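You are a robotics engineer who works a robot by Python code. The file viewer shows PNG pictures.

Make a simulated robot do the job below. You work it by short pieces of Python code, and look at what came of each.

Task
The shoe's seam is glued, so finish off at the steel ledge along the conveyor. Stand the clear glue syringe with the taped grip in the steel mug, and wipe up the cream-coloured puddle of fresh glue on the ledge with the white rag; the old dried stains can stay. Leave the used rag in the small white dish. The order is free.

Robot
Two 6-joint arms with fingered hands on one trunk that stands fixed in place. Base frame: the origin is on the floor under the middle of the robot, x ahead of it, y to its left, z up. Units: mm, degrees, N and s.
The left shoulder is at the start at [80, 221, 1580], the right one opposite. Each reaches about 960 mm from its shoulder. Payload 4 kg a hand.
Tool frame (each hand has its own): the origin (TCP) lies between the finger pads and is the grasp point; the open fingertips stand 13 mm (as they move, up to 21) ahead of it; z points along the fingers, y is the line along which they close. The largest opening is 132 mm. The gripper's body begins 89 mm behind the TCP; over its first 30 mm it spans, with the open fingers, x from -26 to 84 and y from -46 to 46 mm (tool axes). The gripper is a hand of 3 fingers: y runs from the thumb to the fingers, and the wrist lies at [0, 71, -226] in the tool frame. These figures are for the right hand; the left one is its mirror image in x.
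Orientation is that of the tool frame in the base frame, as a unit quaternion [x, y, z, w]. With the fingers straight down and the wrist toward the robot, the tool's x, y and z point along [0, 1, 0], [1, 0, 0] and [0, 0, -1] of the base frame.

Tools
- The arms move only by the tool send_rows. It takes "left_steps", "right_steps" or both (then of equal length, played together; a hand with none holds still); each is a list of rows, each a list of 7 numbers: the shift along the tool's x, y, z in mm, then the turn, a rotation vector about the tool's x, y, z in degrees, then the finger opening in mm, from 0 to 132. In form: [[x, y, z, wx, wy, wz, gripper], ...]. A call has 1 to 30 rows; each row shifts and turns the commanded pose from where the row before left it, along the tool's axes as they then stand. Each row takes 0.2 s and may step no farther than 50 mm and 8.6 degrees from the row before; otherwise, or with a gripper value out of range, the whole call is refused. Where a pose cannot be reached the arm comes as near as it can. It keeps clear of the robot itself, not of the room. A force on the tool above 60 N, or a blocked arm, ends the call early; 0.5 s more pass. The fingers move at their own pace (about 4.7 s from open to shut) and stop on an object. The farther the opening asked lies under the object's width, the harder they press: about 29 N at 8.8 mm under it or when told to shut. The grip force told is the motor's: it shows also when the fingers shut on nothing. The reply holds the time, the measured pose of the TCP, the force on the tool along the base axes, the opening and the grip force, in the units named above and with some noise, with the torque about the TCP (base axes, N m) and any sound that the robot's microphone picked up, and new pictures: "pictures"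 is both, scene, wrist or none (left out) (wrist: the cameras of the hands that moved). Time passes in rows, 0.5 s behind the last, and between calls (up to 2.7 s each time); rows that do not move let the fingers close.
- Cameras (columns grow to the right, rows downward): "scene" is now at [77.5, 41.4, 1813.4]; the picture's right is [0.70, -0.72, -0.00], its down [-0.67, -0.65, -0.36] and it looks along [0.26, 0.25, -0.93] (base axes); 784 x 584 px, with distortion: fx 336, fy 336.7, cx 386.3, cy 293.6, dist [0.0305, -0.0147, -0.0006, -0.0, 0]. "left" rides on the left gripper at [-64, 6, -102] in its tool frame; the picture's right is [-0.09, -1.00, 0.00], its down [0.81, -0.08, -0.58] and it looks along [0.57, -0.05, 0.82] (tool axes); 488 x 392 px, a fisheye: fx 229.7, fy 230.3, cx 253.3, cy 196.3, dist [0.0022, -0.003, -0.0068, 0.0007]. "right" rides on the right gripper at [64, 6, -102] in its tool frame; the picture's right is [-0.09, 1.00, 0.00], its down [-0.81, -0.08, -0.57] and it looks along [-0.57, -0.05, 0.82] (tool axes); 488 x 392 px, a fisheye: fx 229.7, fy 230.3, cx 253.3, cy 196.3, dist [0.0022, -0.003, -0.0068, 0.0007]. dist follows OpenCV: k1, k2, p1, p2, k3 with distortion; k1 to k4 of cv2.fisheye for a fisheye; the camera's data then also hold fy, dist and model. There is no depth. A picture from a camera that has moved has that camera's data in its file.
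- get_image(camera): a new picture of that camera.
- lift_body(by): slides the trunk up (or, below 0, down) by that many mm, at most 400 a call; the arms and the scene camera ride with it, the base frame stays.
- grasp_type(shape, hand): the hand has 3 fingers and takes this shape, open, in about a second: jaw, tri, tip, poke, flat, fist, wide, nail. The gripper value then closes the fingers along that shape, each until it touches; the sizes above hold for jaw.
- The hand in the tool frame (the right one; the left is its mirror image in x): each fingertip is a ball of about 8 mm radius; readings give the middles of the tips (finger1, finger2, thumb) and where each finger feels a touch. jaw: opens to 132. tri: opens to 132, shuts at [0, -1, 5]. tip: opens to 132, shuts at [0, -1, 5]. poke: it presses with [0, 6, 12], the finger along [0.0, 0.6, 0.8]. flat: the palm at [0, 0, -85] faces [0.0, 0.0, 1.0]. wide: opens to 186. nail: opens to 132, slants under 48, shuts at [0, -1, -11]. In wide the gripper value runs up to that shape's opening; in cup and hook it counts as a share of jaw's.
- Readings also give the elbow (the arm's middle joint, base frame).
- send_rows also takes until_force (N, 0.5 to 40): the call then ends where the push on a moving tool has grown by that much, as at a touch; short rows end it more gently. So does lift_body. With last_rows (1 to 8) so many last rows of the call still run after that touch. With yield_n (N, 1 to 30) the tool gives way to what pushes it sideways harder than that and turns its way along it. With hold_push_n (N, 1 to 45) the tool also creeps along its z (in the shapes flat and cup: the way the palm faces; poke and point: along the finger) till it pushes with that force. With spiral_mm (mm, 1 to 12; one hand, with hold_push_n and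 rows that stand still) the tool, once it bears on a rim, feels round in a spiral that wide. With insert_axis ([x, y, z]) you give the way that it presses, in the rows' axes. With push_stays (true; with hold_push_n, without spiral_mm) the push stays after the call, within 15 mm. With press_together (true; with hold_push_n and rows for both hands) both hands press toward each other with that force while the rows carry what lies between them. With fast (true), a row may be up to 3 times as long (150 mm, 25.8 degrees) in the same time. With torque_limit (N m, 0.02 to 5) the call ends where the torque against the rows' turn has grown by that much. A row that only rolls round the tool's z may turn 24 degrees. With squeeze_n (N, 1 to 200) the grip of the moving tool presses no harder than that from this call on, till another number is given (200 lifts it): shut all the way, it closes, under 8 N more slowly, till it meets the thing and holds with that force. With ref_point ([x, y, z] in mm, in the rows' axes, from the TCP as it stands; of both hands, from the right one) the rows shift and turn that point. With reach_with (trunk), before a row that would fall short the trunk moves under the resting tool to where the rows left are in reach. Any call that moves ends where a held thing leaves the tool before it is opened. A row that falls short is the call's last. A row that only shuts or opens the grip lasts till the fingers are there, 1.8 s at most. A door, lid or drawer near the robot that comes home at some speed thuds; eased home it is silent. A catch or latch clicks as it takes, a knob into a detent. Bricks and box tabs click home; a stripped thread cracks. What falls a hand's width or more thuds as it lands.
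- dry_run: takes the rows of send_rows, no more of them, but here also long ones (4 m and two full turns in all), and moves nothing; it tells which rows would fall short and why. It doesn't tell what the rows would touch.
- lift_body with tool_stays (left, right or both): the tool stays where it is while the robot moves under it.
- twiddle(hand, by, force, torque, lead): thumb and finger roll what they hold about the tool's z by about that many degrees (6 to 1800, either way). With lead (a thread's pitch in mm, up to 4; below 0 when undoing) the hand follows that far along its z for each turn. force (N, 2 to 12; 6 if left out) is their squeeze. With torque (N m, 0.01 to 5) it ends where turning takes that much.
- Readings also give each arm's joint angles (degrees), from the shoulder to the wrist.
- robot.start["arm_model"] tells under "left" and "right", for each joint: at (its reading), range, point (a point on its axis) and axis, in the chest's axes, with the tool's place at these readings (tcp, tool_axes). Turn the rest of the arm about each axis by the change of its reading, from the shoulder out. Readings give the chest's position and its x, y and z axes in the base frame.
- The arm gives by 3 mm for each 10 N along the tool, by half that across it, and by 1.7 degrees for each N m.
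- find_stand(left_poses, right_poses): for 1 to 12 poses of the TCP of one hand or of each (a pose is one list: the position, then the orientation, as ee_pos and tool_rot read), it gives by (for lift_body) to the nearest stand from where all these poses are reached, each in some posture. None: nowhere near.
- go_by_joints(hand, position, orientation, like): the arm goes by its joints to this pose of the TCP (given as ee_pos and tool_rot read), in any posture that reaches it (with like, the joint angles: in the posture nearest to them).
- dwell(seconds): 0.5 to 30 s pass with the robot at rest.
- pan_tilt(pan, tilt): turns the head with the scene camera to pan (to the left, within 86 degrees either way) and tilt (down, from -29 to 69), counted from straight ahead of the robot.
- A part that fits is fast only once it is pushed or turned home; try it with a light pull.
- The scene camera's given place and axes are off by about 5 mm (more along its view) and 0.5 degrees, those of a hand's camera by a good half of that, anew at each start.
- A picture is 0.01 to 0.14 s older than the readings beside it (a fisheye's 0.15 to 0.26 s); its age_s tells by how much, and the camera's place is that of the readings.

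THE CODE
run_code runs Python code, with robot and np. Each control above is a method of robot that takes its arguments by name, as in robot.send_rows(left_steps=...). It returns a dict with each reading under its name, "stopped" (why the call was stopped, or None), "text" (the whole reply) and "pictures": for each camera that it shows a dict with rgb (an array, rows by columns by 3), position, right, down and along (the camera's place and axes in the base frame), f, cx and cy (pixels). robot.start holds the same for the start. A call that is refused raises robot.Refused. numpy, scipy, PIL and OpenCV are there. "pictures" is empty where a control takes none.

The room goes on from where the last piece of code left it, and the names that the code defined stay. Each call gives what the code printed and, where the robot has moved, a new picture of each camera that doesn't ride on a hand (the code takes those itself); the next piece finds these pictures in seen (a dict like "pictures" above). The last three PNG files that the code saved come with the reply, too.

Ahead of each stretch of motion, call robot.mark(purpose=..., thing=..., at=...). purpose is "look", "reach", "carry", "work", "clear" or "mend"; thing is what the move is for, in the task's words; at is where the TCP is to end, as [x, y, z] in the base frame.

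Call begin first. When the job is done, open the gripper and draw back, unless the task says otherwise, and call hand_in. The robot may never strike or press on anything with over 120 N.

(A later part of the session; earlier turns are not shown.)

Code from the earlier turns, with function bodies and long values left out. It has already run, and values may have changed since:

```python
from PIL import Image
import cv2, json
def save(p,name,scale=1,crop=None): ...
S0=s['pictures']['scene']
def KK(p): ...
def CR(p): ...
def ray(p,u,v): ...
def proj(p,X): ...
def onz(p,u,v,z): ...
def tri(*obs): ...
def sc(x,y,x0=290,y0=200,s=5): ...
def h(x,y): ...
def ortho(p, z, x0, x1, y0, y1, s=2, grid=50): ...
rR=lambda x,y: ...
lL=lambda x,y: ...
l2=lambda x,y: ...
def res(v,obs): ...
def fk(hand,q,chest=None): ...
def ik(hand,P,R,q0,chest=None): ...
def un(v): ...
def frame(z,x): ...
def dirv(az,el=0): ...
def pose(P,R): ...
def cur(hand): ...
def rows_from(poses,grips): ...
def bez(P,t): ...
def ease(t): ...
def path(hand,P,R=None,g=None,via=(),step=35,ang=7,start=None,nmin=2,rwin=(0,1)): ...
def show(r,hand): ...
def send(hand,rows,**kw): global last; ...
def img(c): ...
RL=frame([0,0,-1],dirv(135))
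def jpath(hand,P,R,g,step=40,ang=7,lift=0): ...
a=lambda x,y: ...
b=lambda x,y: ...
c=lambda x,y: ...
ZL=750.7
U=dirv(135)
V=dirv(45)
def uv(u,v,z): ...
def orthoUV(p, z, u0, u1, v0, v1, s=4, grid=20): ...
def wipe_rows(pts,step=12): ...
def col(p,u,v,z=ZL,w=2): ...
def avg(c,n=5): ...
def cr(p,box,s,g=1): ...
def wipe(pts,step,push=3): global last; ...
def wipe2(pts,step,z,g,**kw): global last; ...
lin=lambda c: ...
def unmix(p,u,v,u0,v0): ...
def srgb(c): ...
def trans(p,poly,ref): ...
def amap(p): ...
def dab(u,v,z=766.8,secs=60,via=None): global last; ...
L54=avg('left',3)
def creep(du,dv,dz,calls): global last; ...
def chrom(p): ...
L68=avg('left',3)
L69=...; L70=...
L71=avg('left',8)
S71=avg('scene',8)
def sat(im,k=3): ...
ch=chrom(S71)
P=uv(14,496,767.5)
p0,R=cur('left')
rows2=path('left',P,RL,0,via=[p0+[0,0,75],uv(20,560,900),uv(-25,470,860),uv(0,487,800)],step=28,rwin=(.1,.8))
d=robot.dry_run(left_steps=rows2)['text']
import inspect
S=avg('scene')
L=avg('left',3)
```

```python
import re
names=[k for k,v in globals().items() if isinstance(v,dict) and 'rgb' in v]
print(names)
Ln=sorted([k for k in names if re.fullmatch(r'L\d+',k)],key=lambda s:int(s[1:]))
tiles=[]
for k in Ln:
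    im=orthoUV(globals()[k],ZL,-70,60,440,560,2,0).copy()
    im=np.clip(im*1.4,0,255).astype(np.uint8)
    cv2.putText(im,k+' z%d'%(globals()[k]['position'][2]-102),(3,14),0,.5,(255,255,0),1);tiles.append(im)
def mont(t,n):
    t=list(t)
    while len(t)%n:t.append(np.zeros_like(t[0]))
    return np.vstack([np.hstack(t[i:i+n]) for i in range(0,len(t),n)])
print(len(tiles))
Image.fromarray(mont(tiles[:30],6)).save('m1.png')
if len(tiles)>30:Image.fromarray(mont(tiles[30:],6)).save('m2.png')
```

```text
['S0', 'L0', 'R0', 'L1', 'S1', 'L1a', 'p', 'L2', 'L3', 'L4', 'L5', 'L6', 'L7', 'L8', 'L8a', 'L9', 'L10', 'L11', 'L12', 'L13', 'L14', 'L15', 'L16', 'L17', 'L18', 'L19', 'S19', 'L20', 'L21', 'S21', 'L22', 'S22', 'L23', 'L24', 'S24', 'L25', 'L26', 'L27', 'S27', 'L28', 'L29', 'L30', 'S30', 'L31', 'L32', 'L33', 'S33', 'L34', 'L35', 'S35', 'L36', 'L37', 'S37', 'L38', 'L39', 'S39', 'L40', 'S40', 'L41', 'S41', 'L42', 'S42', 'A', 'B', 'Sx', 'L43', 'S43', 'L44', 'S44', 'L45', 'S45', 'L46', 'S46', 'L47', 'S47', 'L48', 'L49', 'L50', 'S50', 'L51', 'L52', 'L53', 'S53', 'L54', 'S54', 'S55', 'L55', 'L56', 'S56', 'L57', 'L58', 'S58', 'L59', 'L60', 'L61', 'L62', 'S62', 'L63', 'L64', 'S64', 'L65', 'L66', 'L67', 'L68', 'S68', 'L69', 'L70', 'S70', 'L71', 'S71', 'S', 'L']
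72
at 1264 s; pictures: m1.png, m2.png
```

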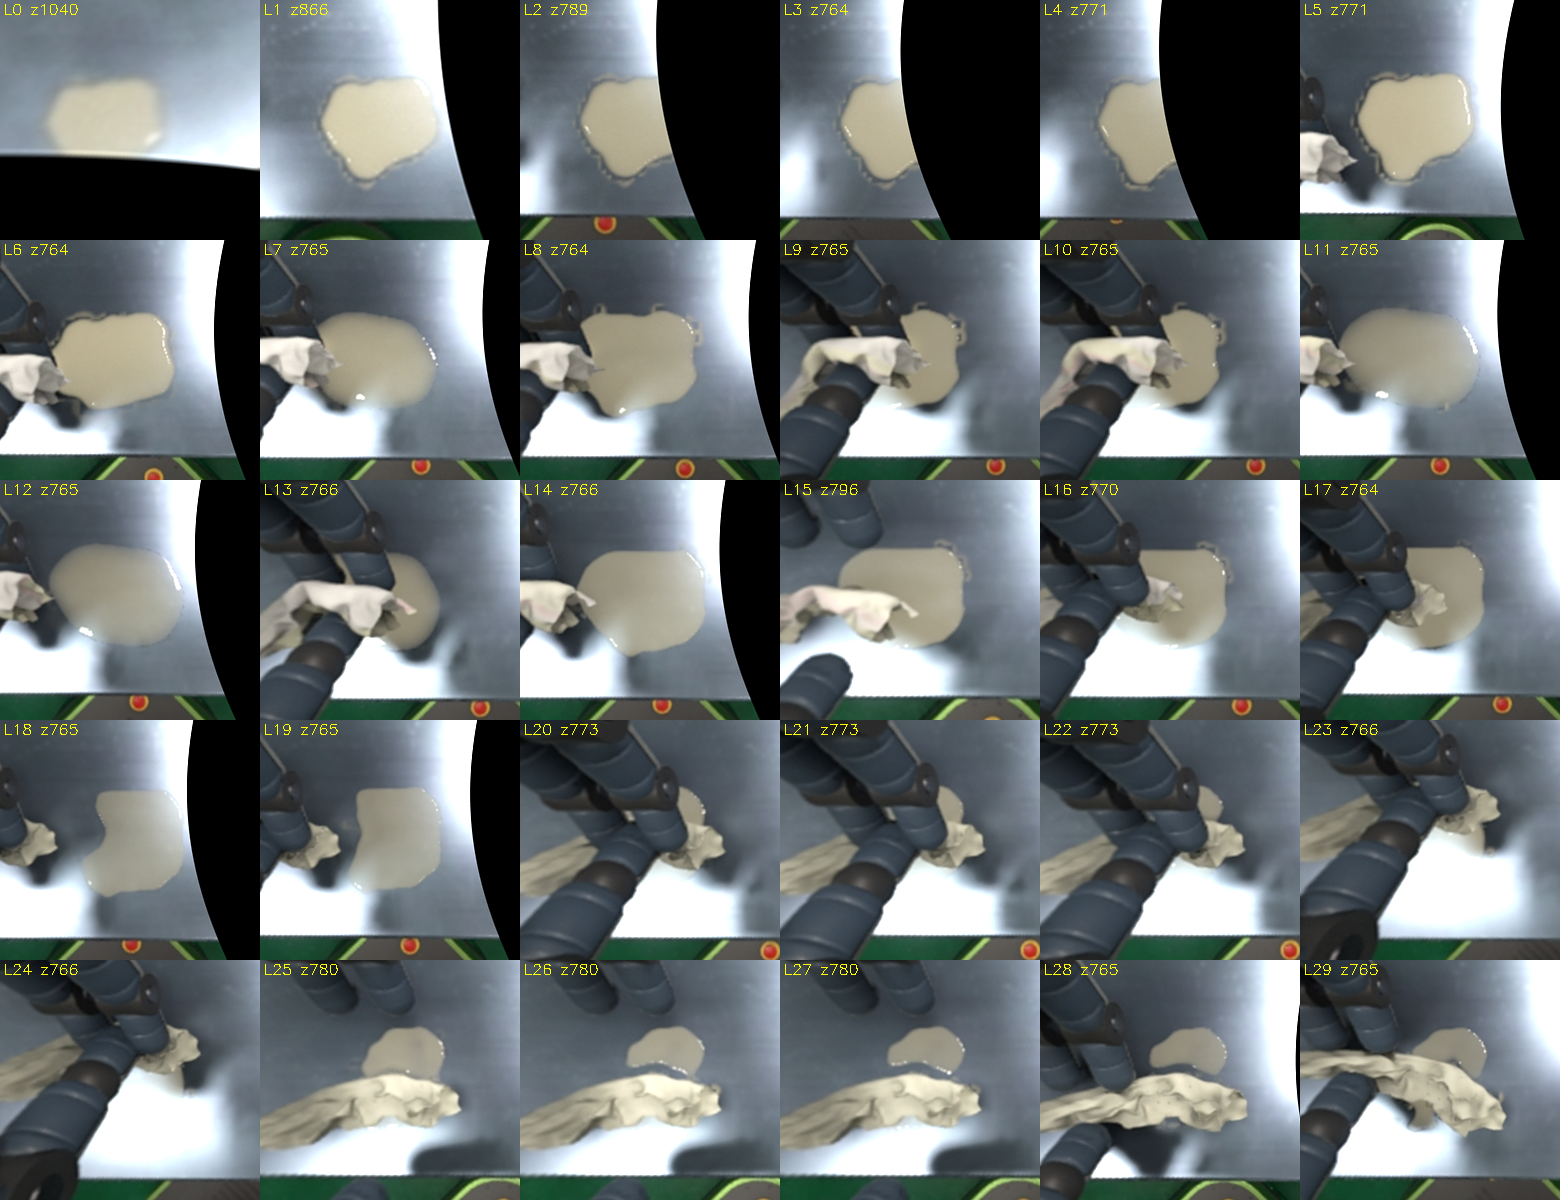

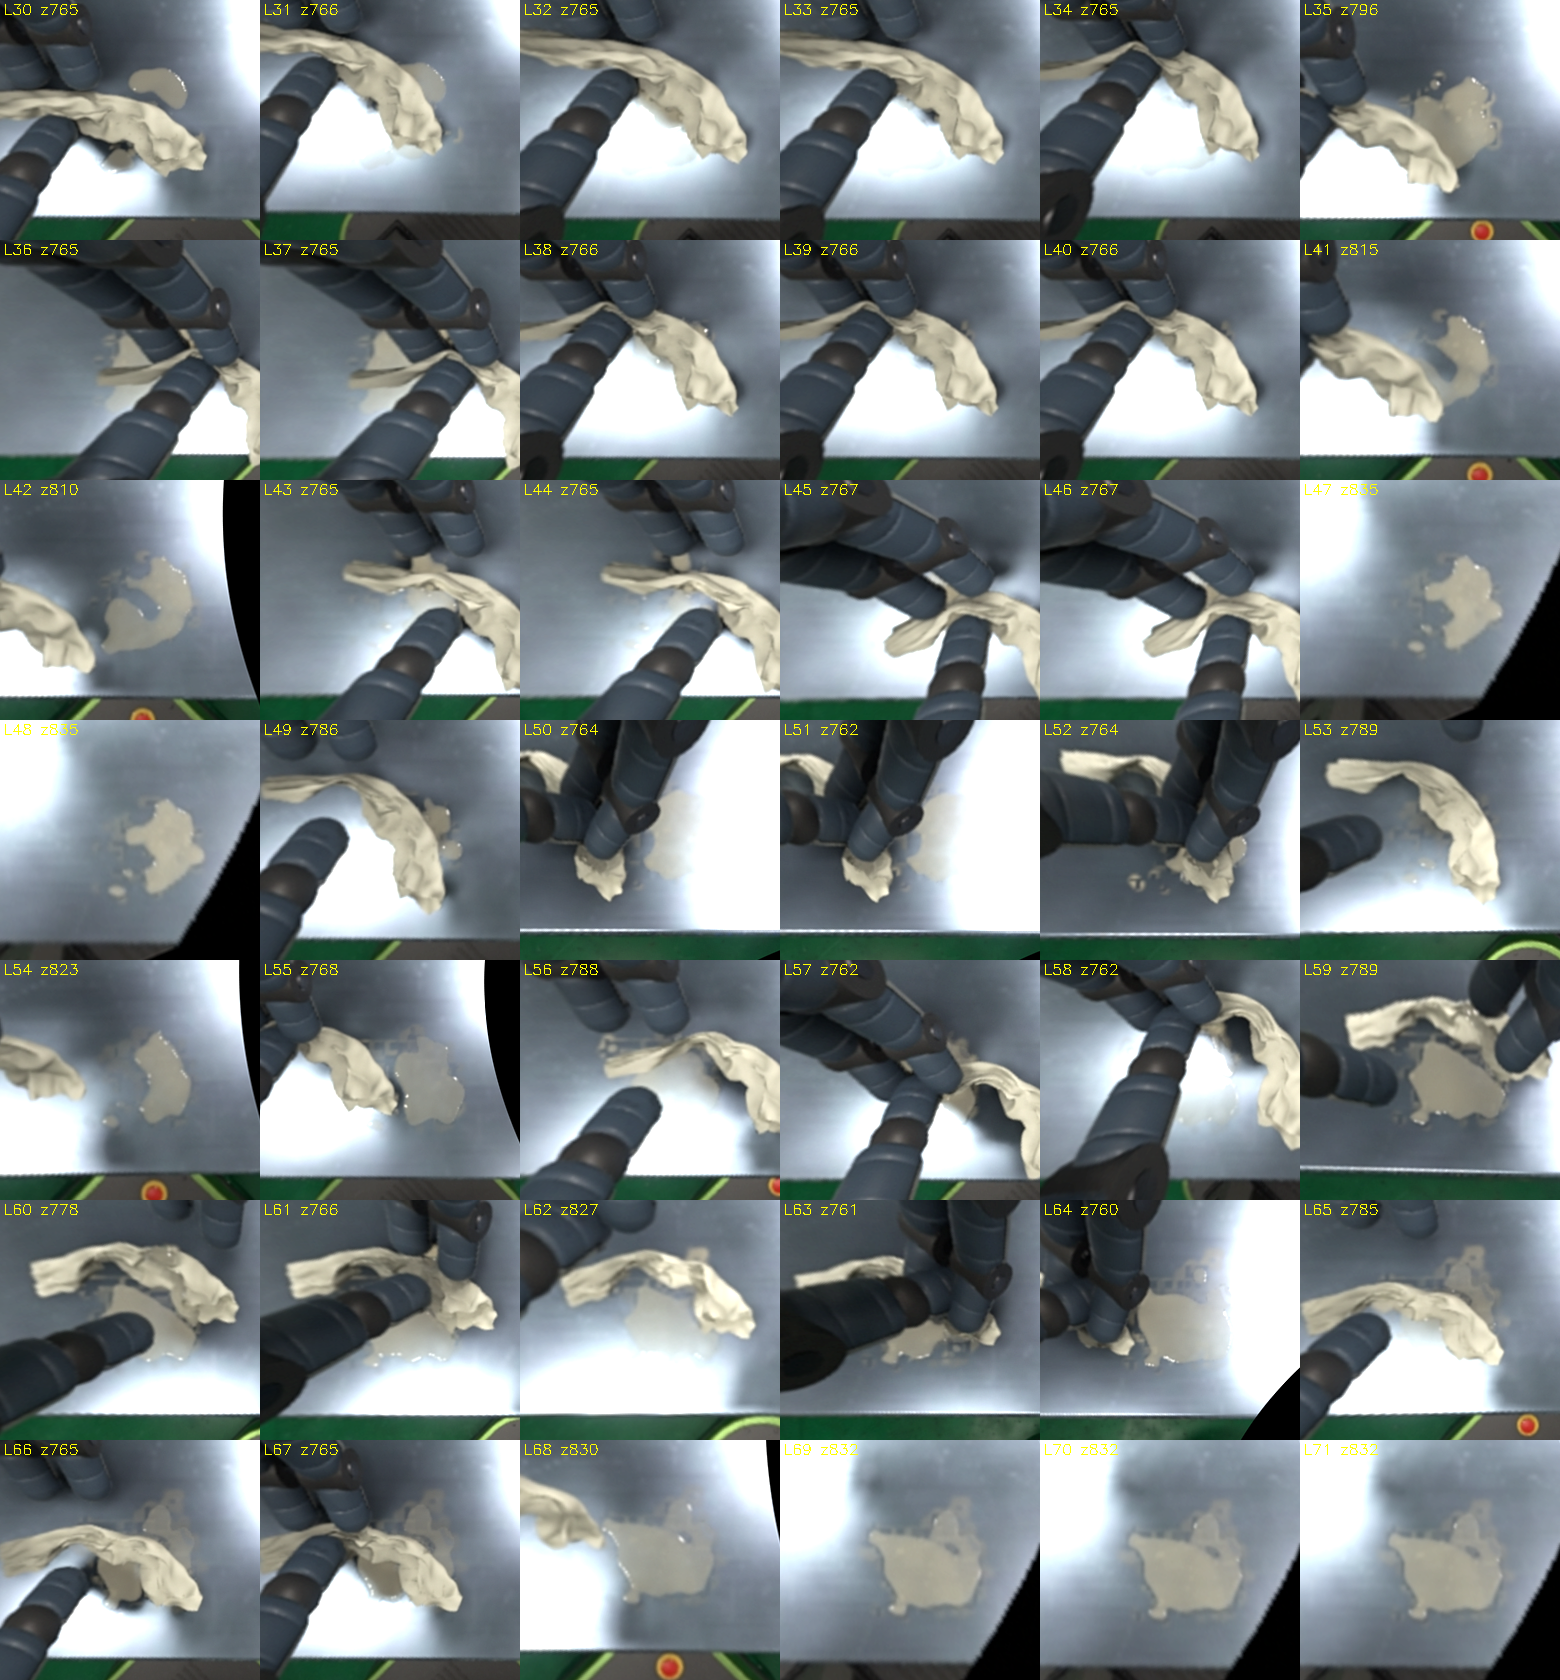

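```python
Sn=['S0','S1','S19','S35','S41','S42','S47','S54','S55','S62','S68','S70','S71','S']
tiles=[]
for k in Sn:
    p_=globals()[k]
    c_=chrom(p_)
    t1=cr(p_,(362,276,396,300),8,1.3)
    t2=cv2.applyColorMap(np.clip((c_+.02)/.16*255,0,255).astype(np.uint8),cv2.COLORMAP_JET)[...,::-1]
    t2=cv2.resize(t2,(t1.shape[1],t1.shape[0]),interpolation=cv2.INTER_NEAREST)
    im=np.vstack([t1,t2]).copy();cv2.putText(im,k,(3,14),0,.5,(255,255,0),1);tiles.append(im)
    g_=cv2.blur(c_,(3,3))
    print(k,round(g_.max(),3),round(c_.sum(),1),round(np.median(c_),4))
Image.fromarray(mont(tiles,5)).save('m1.png')
```

```text
S0 0.161 23.1 -0.0037
S1 0.163 24.7 -0.0004
S19 0.082 12.9 0.0024
S35 0.162 16.9 0.0023
S41 0.163 16.6 0.0019
S42 0.169 16.9 0.0017
S47 0.077 3.7 -0.0026
S54 0.125 11.0 0.0004
S55 0.143 13.8 0.0014
S62 0.153 21.9 0.011
S68 0.104 12.1 0.0017
S70 0.066 7.1 -0.0017
S71 0.066 7.2 -0.0014
S 0.15 16.4 0.0084
at 1264 s; pictures: m1.png
```

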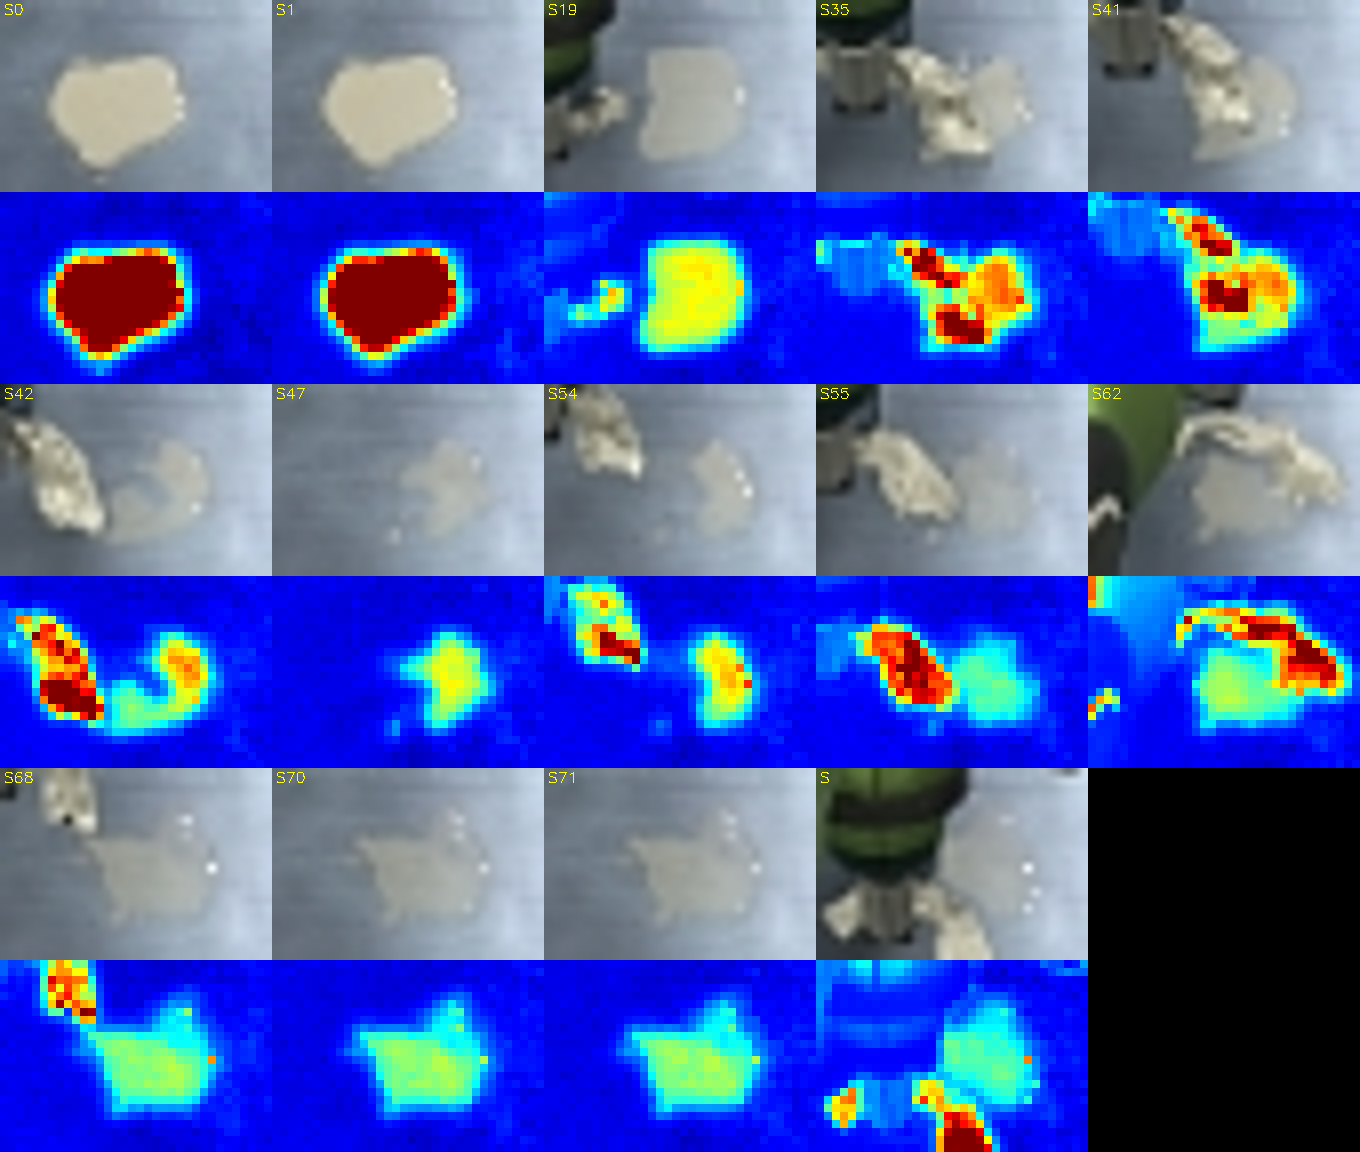

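```python
o1=np.clip(orthoUV(L,ZL,-70,70,430,570,5,20)*1.4,0,255).astype(np.uint8)
o2=np.clip(orthoUV(S,ZL,-70,70,430,570,5,20)*1.3,0,255).astype(np.uint8)
Image.fromarray(np.hstack([o1,o2])).save('o.png')
```

```text
at 1264 s; pictures: o.png
```

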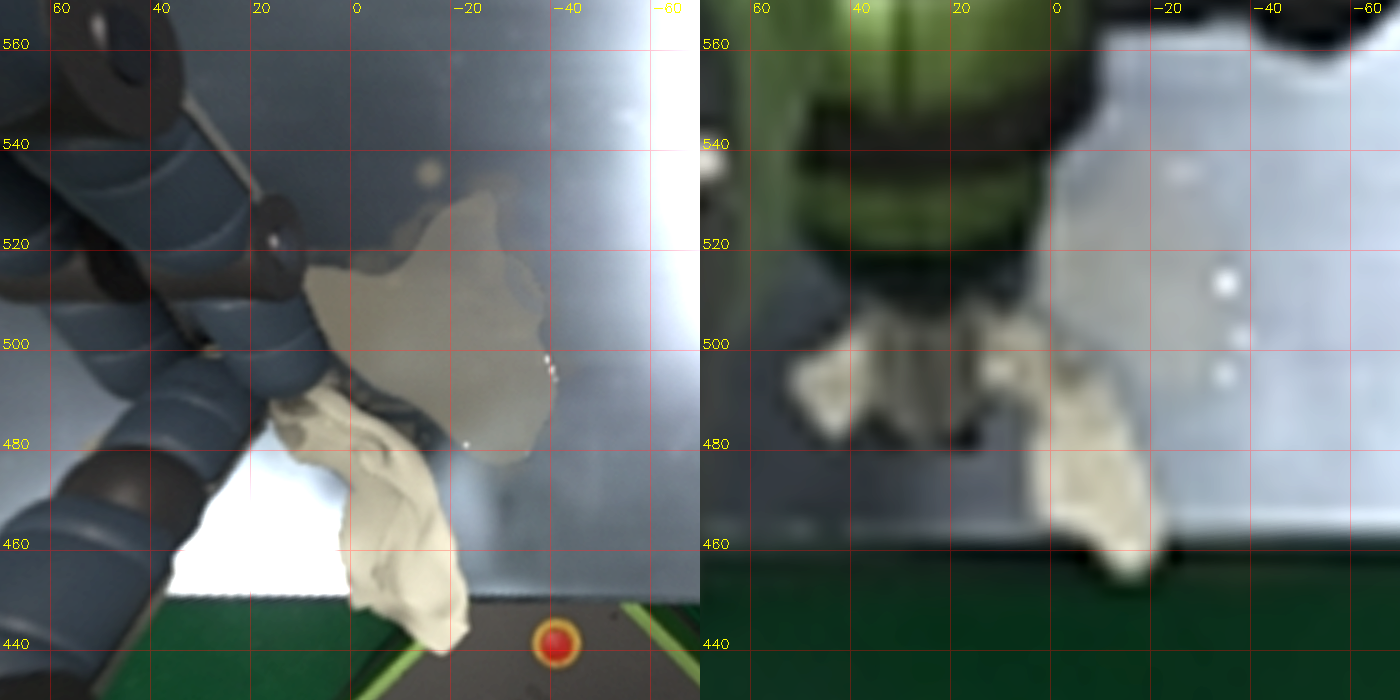

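```python
pics=[]
robot.mark(purpose='work',thing='puddle of fresh glue',at=list(map(float,uv(3,508,767))))
creep(-13,13,0,5)
S72=avg('scene');L72=avg('left',3)
def ov(p,g=1.4,s=4): return np.clip(orthoUV(p,ZL,-70,60,440,560,s,20)*g,0,255).astype(np.uint8)
Image.fromarray(np.hstack([ov(L),ov(L72),ov(S72,1.3)])).save('o.png')
```

```text
1295.0 0.6 511.5 766.2 [0.8, 0.0, 0.5]
at 1295 s; pictures: scene, o.png
```

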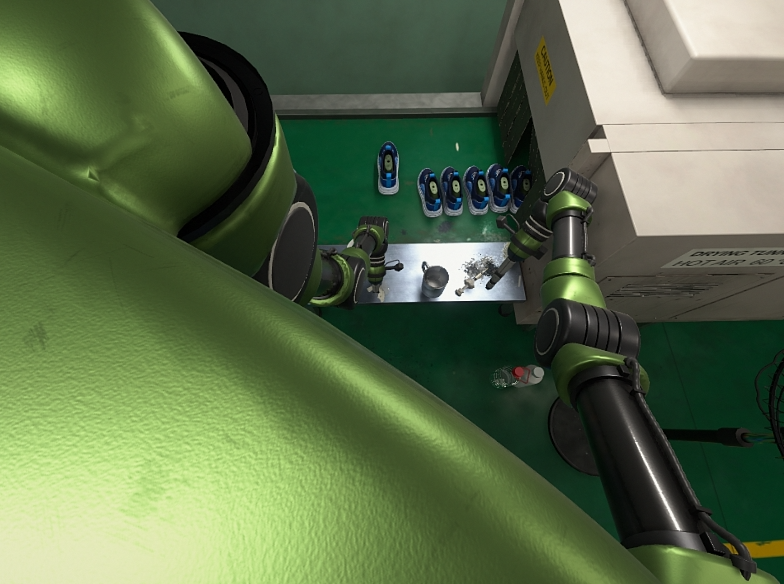

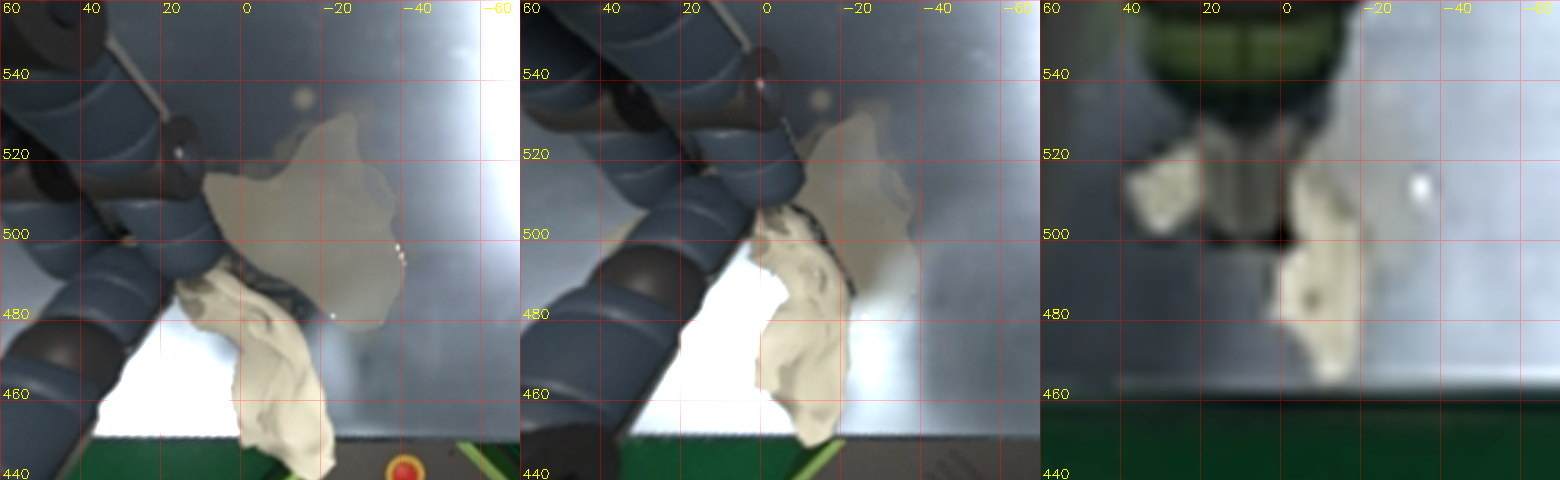

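```python
pics=[]
robot.mark(purpose='work',thing='puddle of fresh glue',at=list(map(float,uv(-16,524,767))))
creep(-15,11,0.5,7)
S73=avg('scene');L73=avg('left',3)
Image.fromarray(np.vstack([np.hstack([ov(pics[i]) for i in (0,2,4)]),np.hstack([ov(pics[5]),ov(L73),ov(S73,1.3)])])).save('o.png')
```

```text
1338.8 -21.6 533.0 766.3 [0.5, 0.9, 0.1]
Traceback (most recent call last):
  File "code92", line 5, in <module>
    Image.fromarray(np.vstack([np.hstack([ov(pics[i]) for i in (0,2,4)]),np.hstack([ov(pics[5]),ov(L73),ov(S73,1.3)])])).save('o.png')
                                             ~~~~^^^
IndexError: list index out of range
at 1339 s; pictures: scene
```

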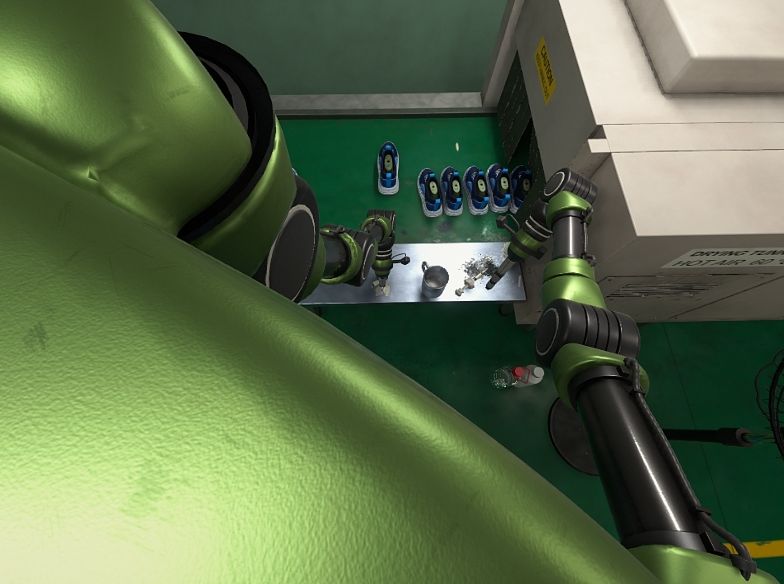

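```python
Image.fromarray(np.hstack([ov(L72),ov(L73),ov(S73,1.3)])).save('o.png');save(L73,'l.png',2)
```

```text
at 1339 s; pictures: o.png, l.png
```

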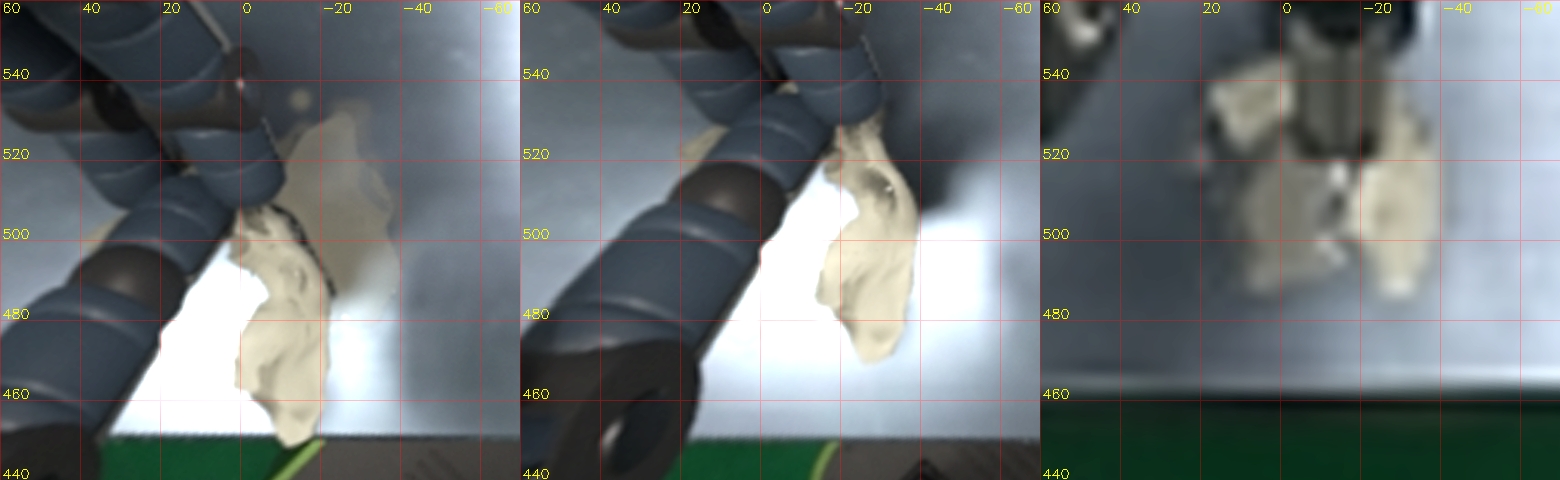

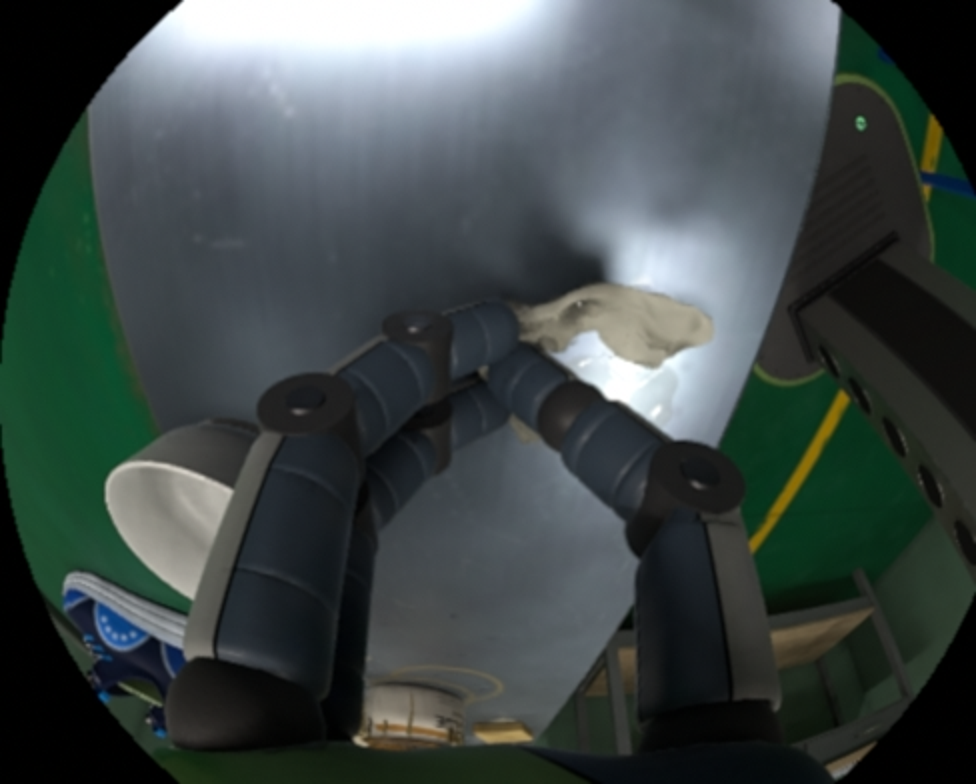

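```python
last=robot.dwell(seconds=20)
p0,R=cur('left')
P=uv(40,535,822)
robot.mark(purpose='work',thing='puddle of fresh glue',at=list(map(float,P)))
r=send('left',path('left',P,RL,0,via=[p0+[0,0,55]],step=16))
S74=avg('scene');L74=avg('left',3)
def cm(k):
    p_=globals()[k];c_=chrom(p_)
    t1=cr(p_,(362,276,396,300),10,1.3)
    t2=cv2.applyColorMap(np.clip((c_+.02)/.16*255,0,255).astype(np.uint8),cv2.COLORMAP_JET)[...,::-1]
    t2=cv2.resize(t2,(t1.shape[1],t1.shape[0]),interpolation=cv2.INTER_NEAREST)
    im=np.vstack([t1,t2]).copy();cv2.putText(im,k,(3,14),0,.5,(255,255,0),1);return im
Image.fromarray(np.hstack([cm(k) for k in ('S54','S71','S73','S74')])).save('m1.png')
Image.fromarray(np.hstack([ov(L54),ov(L68),ov(L74)])).save('o.png')
```

```text
t 1360.6 stopped None
  ee_pos [347.6, 406.5, 822.7]
  tool_rot [0.383, 0.924, -0.001, 0.001]
  ft_force [0.3, 0.5, 0.4]
  ft_torque [0.0, 0.0, -0.01]
  grip_width 0.0
  grip_force 4.1
  fingertips [[-12.4, 4.0, 5.9], [12.1, 3.9, 5.9], [0.1, -5.2, 5.4]]
  joint angles [36.5, 8.1, 0.0, 59.8, 5.7, -107.4, 8.1]
  chest [3.8, 2.9, 1579.9]
  + left joints allow a turn about the tool's z of [180.0, -160.0]
at 1361 s; pictures: scene, m1.png, o.png
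```

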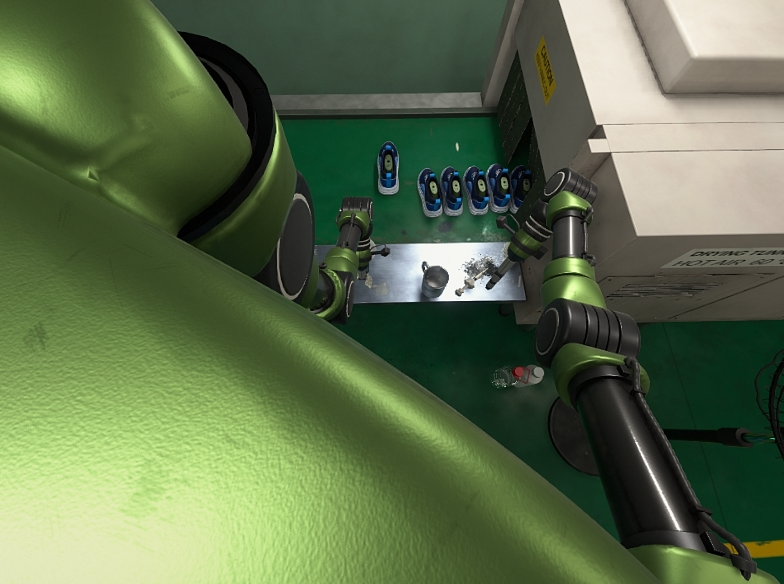

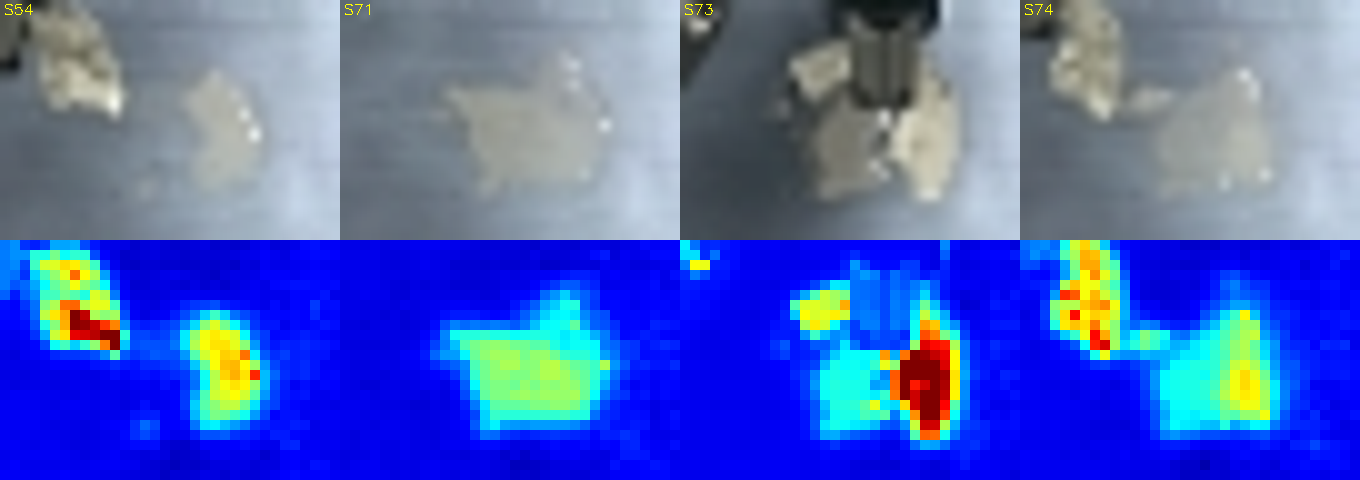

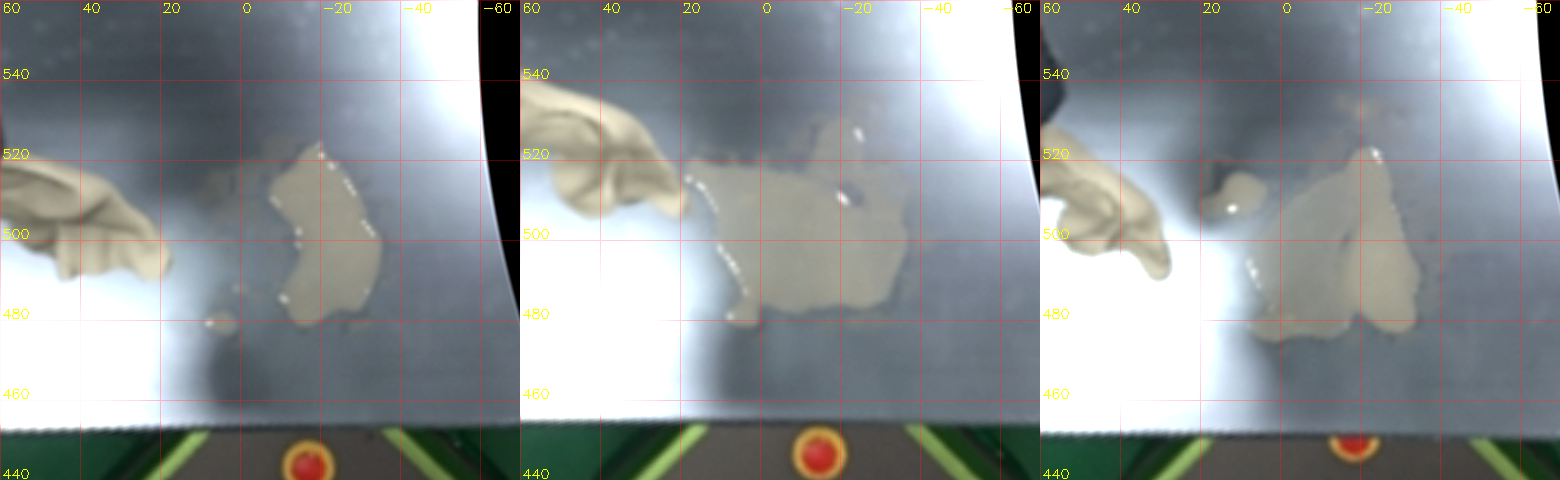

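```python
R74=avg('right',3)
save(L74,'l.png',2);save(R74,'r.png',2)
Image.fromarray(cr(S74,(340,250,400,310),14,1.2)).save('c.png')
```

```text
at 1361 s; pictures: l.png, r.png, c.png
```

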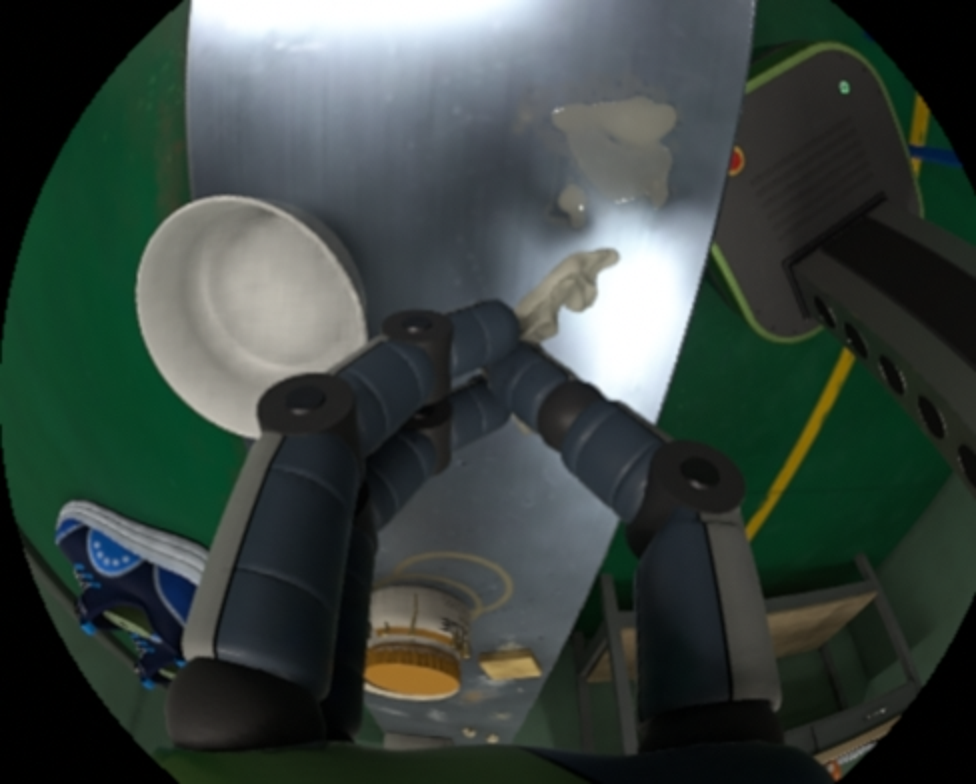

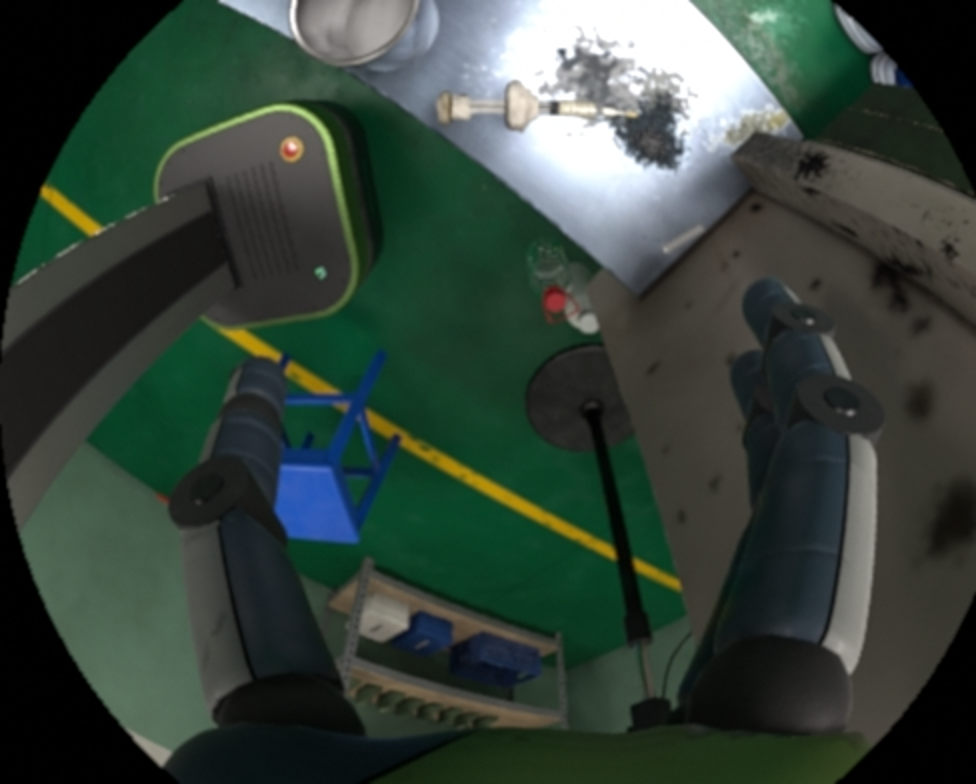

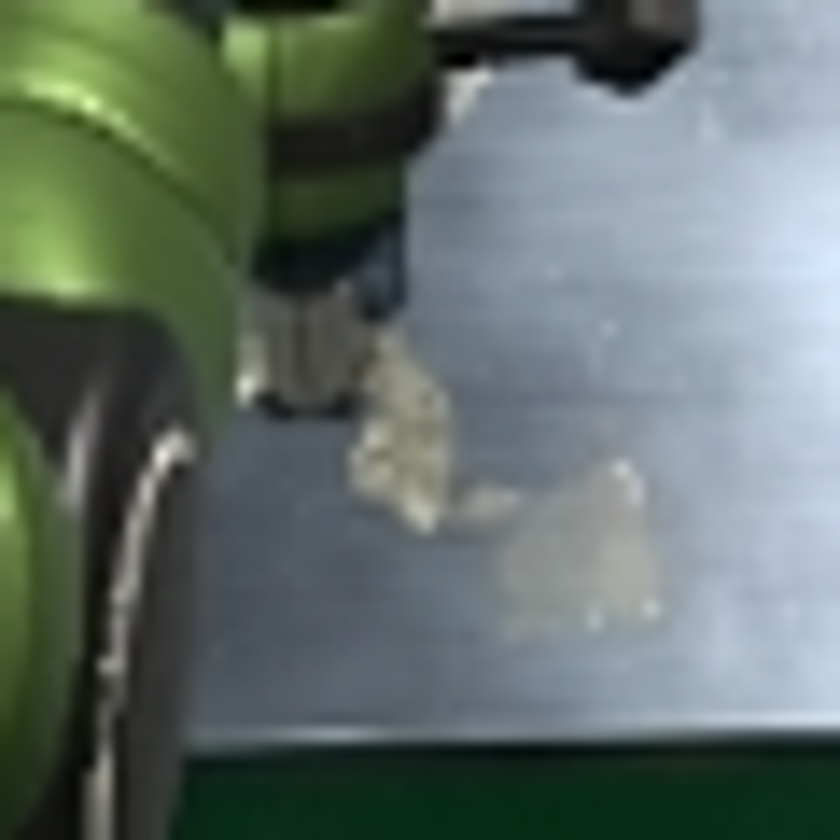

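```python
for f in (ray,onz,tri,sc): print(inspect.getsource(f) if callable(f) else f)
for z in (760,770,780,790):
    a_=onz(L74,617/2,257/2,z) if len(inspect.signature(onz).parameters)==4 else onz(L74,(617/2,257/2),z)
    b_=onz(S74,340+425/14-.5,250+528/14-.5,z) if len(inspect.signature(onz).parameters)==4 else onz(S74,(340+425/14-.5,250+528/14-.5),z)
    print(z,np.round([a_@U,a_@V,b_@U,b_@V],1))
```

```text
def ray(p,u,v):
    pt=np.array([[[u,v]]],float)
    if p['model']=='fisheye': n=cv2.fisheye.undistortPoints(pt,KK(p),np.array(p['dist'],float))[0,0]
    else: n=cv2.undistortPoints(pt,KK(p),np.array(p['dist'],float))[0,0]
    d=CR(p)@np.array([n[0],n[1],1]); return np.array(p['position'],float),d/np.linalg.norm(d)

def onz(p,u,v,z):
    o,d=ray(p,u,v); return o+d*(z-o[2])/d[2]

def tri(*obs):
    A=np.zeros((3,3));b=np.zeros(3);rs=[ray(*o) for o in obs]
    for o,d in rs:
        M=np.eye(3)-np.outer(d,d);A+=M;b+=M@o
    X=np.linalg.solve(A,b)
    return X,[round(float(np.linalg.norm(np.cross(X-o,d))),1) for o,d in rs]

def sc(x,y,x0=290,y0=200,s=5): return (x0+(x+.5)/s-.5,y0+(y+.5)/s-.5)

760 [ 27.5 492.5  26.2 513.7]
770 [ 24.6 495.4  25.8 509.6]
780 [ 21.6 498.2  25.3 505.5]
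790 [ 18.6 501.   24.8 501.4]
at 1361 s; pictures: none, as the robot has not moved
```

```python
A,L75,S75=dab(-1,532,z=790,secs=60,via=[uv(-1,532,822)])
Image.fromarray(np.hstack([ov(A),ov(L75),ov(S75,1.3)])).save('o.png')
Image.fromarray(np.hstack([cm(k) for k in ('S74','S75')])).save('m1.png')
```

```text
t 1362.3 stopped None
  ee_pos [377.2, 375.6, 789.4]
  tool_rot [0.383, 0.924, -0.001, 0.0]
  ft_force [-0.3, 1.3, -1.0]
  ft_torque [-0.01, 0.01, 0.02]
  grip_width 0.0
  grip_force 4.0
  fingertips [[-12.4, 4.0, 5.9], [12.1, 3.9, 5.9], [0.1, -5.2, 5.4]]
  joint angles [30.5, 13.8, 0.0, 45.3, 9.3, -98.0, 12.5]
  chest [4.2, 2.8, 1579.9]
  + left joints allow a turn about the tool's z of [180.0, -150.0]
at 1422 s; pictures: scene, o.png, m1.png
```

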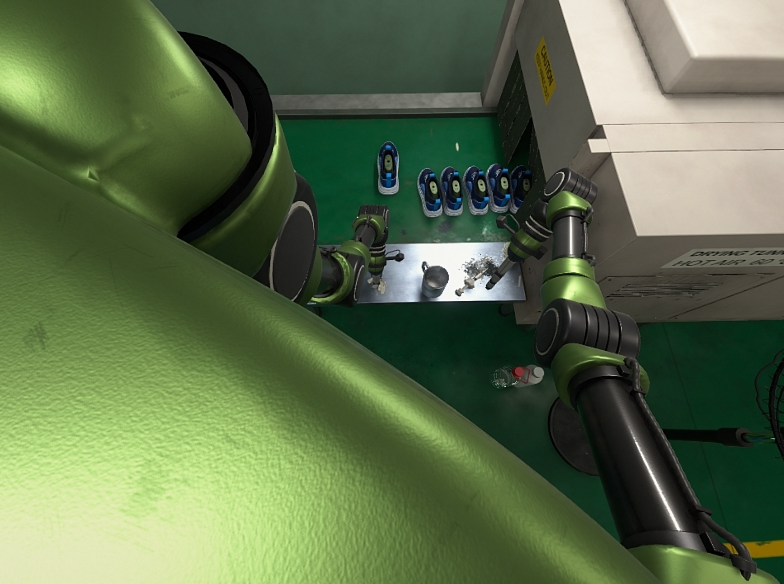

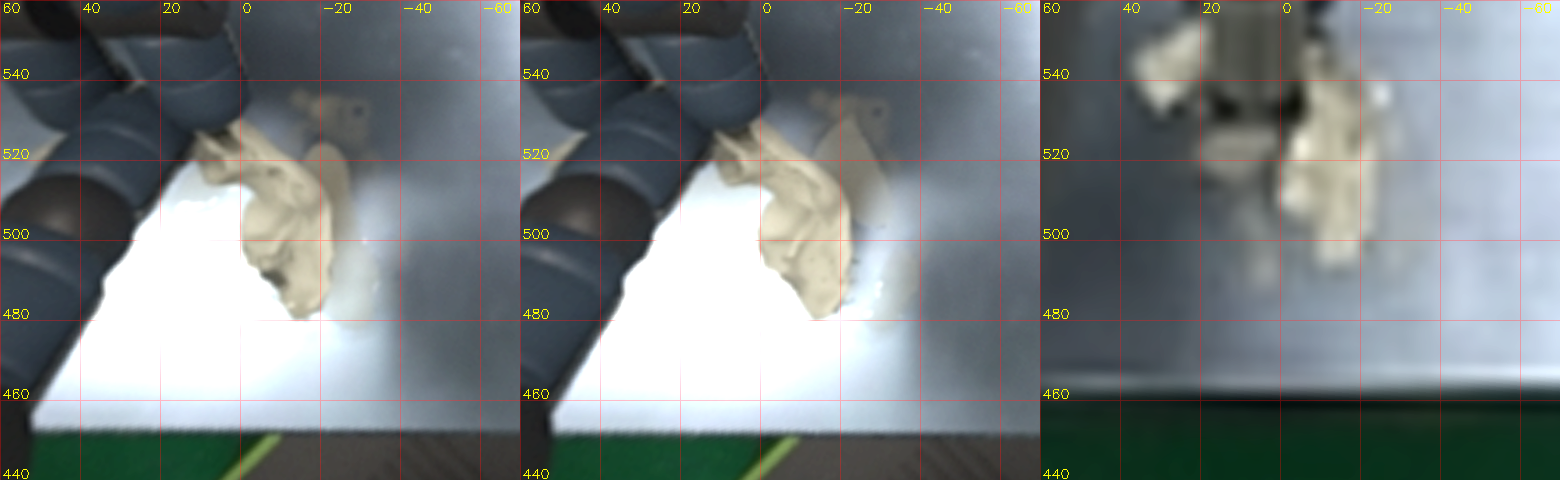

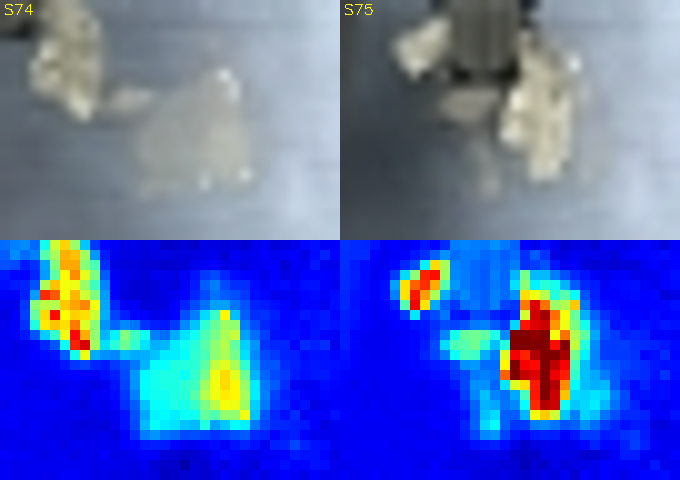

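```python
p0,R=cur('left')
P=uv(-3,558,818)
robot.mark(purpose='work',thing='puddle of fresh glue',at=list(map(float,P)))
r=send('left',path('left',P,RL,0,via=[p0+[0,0,28]],step=12))
S76=avg('scene');L76=avg('left',3)
Image.fromarray(np.hstack([cm(k) for k in ('S54','S74','S75','S76')])).save('m1.png')
Image.fromarray(np.hstack([ov(L74),ov(L76),ov(L76,1.0)])).save('o.png')
```

```text
t 1423.9 stopped None
  ee_pos [396.3, 393.3, 818.0]
  tool_rot [0.383, 0.924, -0.001, 0.0]
  ft_force [0.4, 0.7, 0.6]
  ft_torque [0.02, 0.0, 0.0]
  grip_width 0.0
  grip_force 3.9
  fingertips [[-12.4, 4.0, 5.9], [12.1, 3.9, 5.9], [0.1, -5.2, 5.4]]
  joint angles [31.3, 15.0, 0.0, 49.5, 9.0, -103.5, 12.6]
  chest [4.2, 2.8, 1579.9]
  + left joints allow a turn about the tool's z of [190.0, -160.0]
at 1424 s; pictures: scene, m1.png, o.png
```

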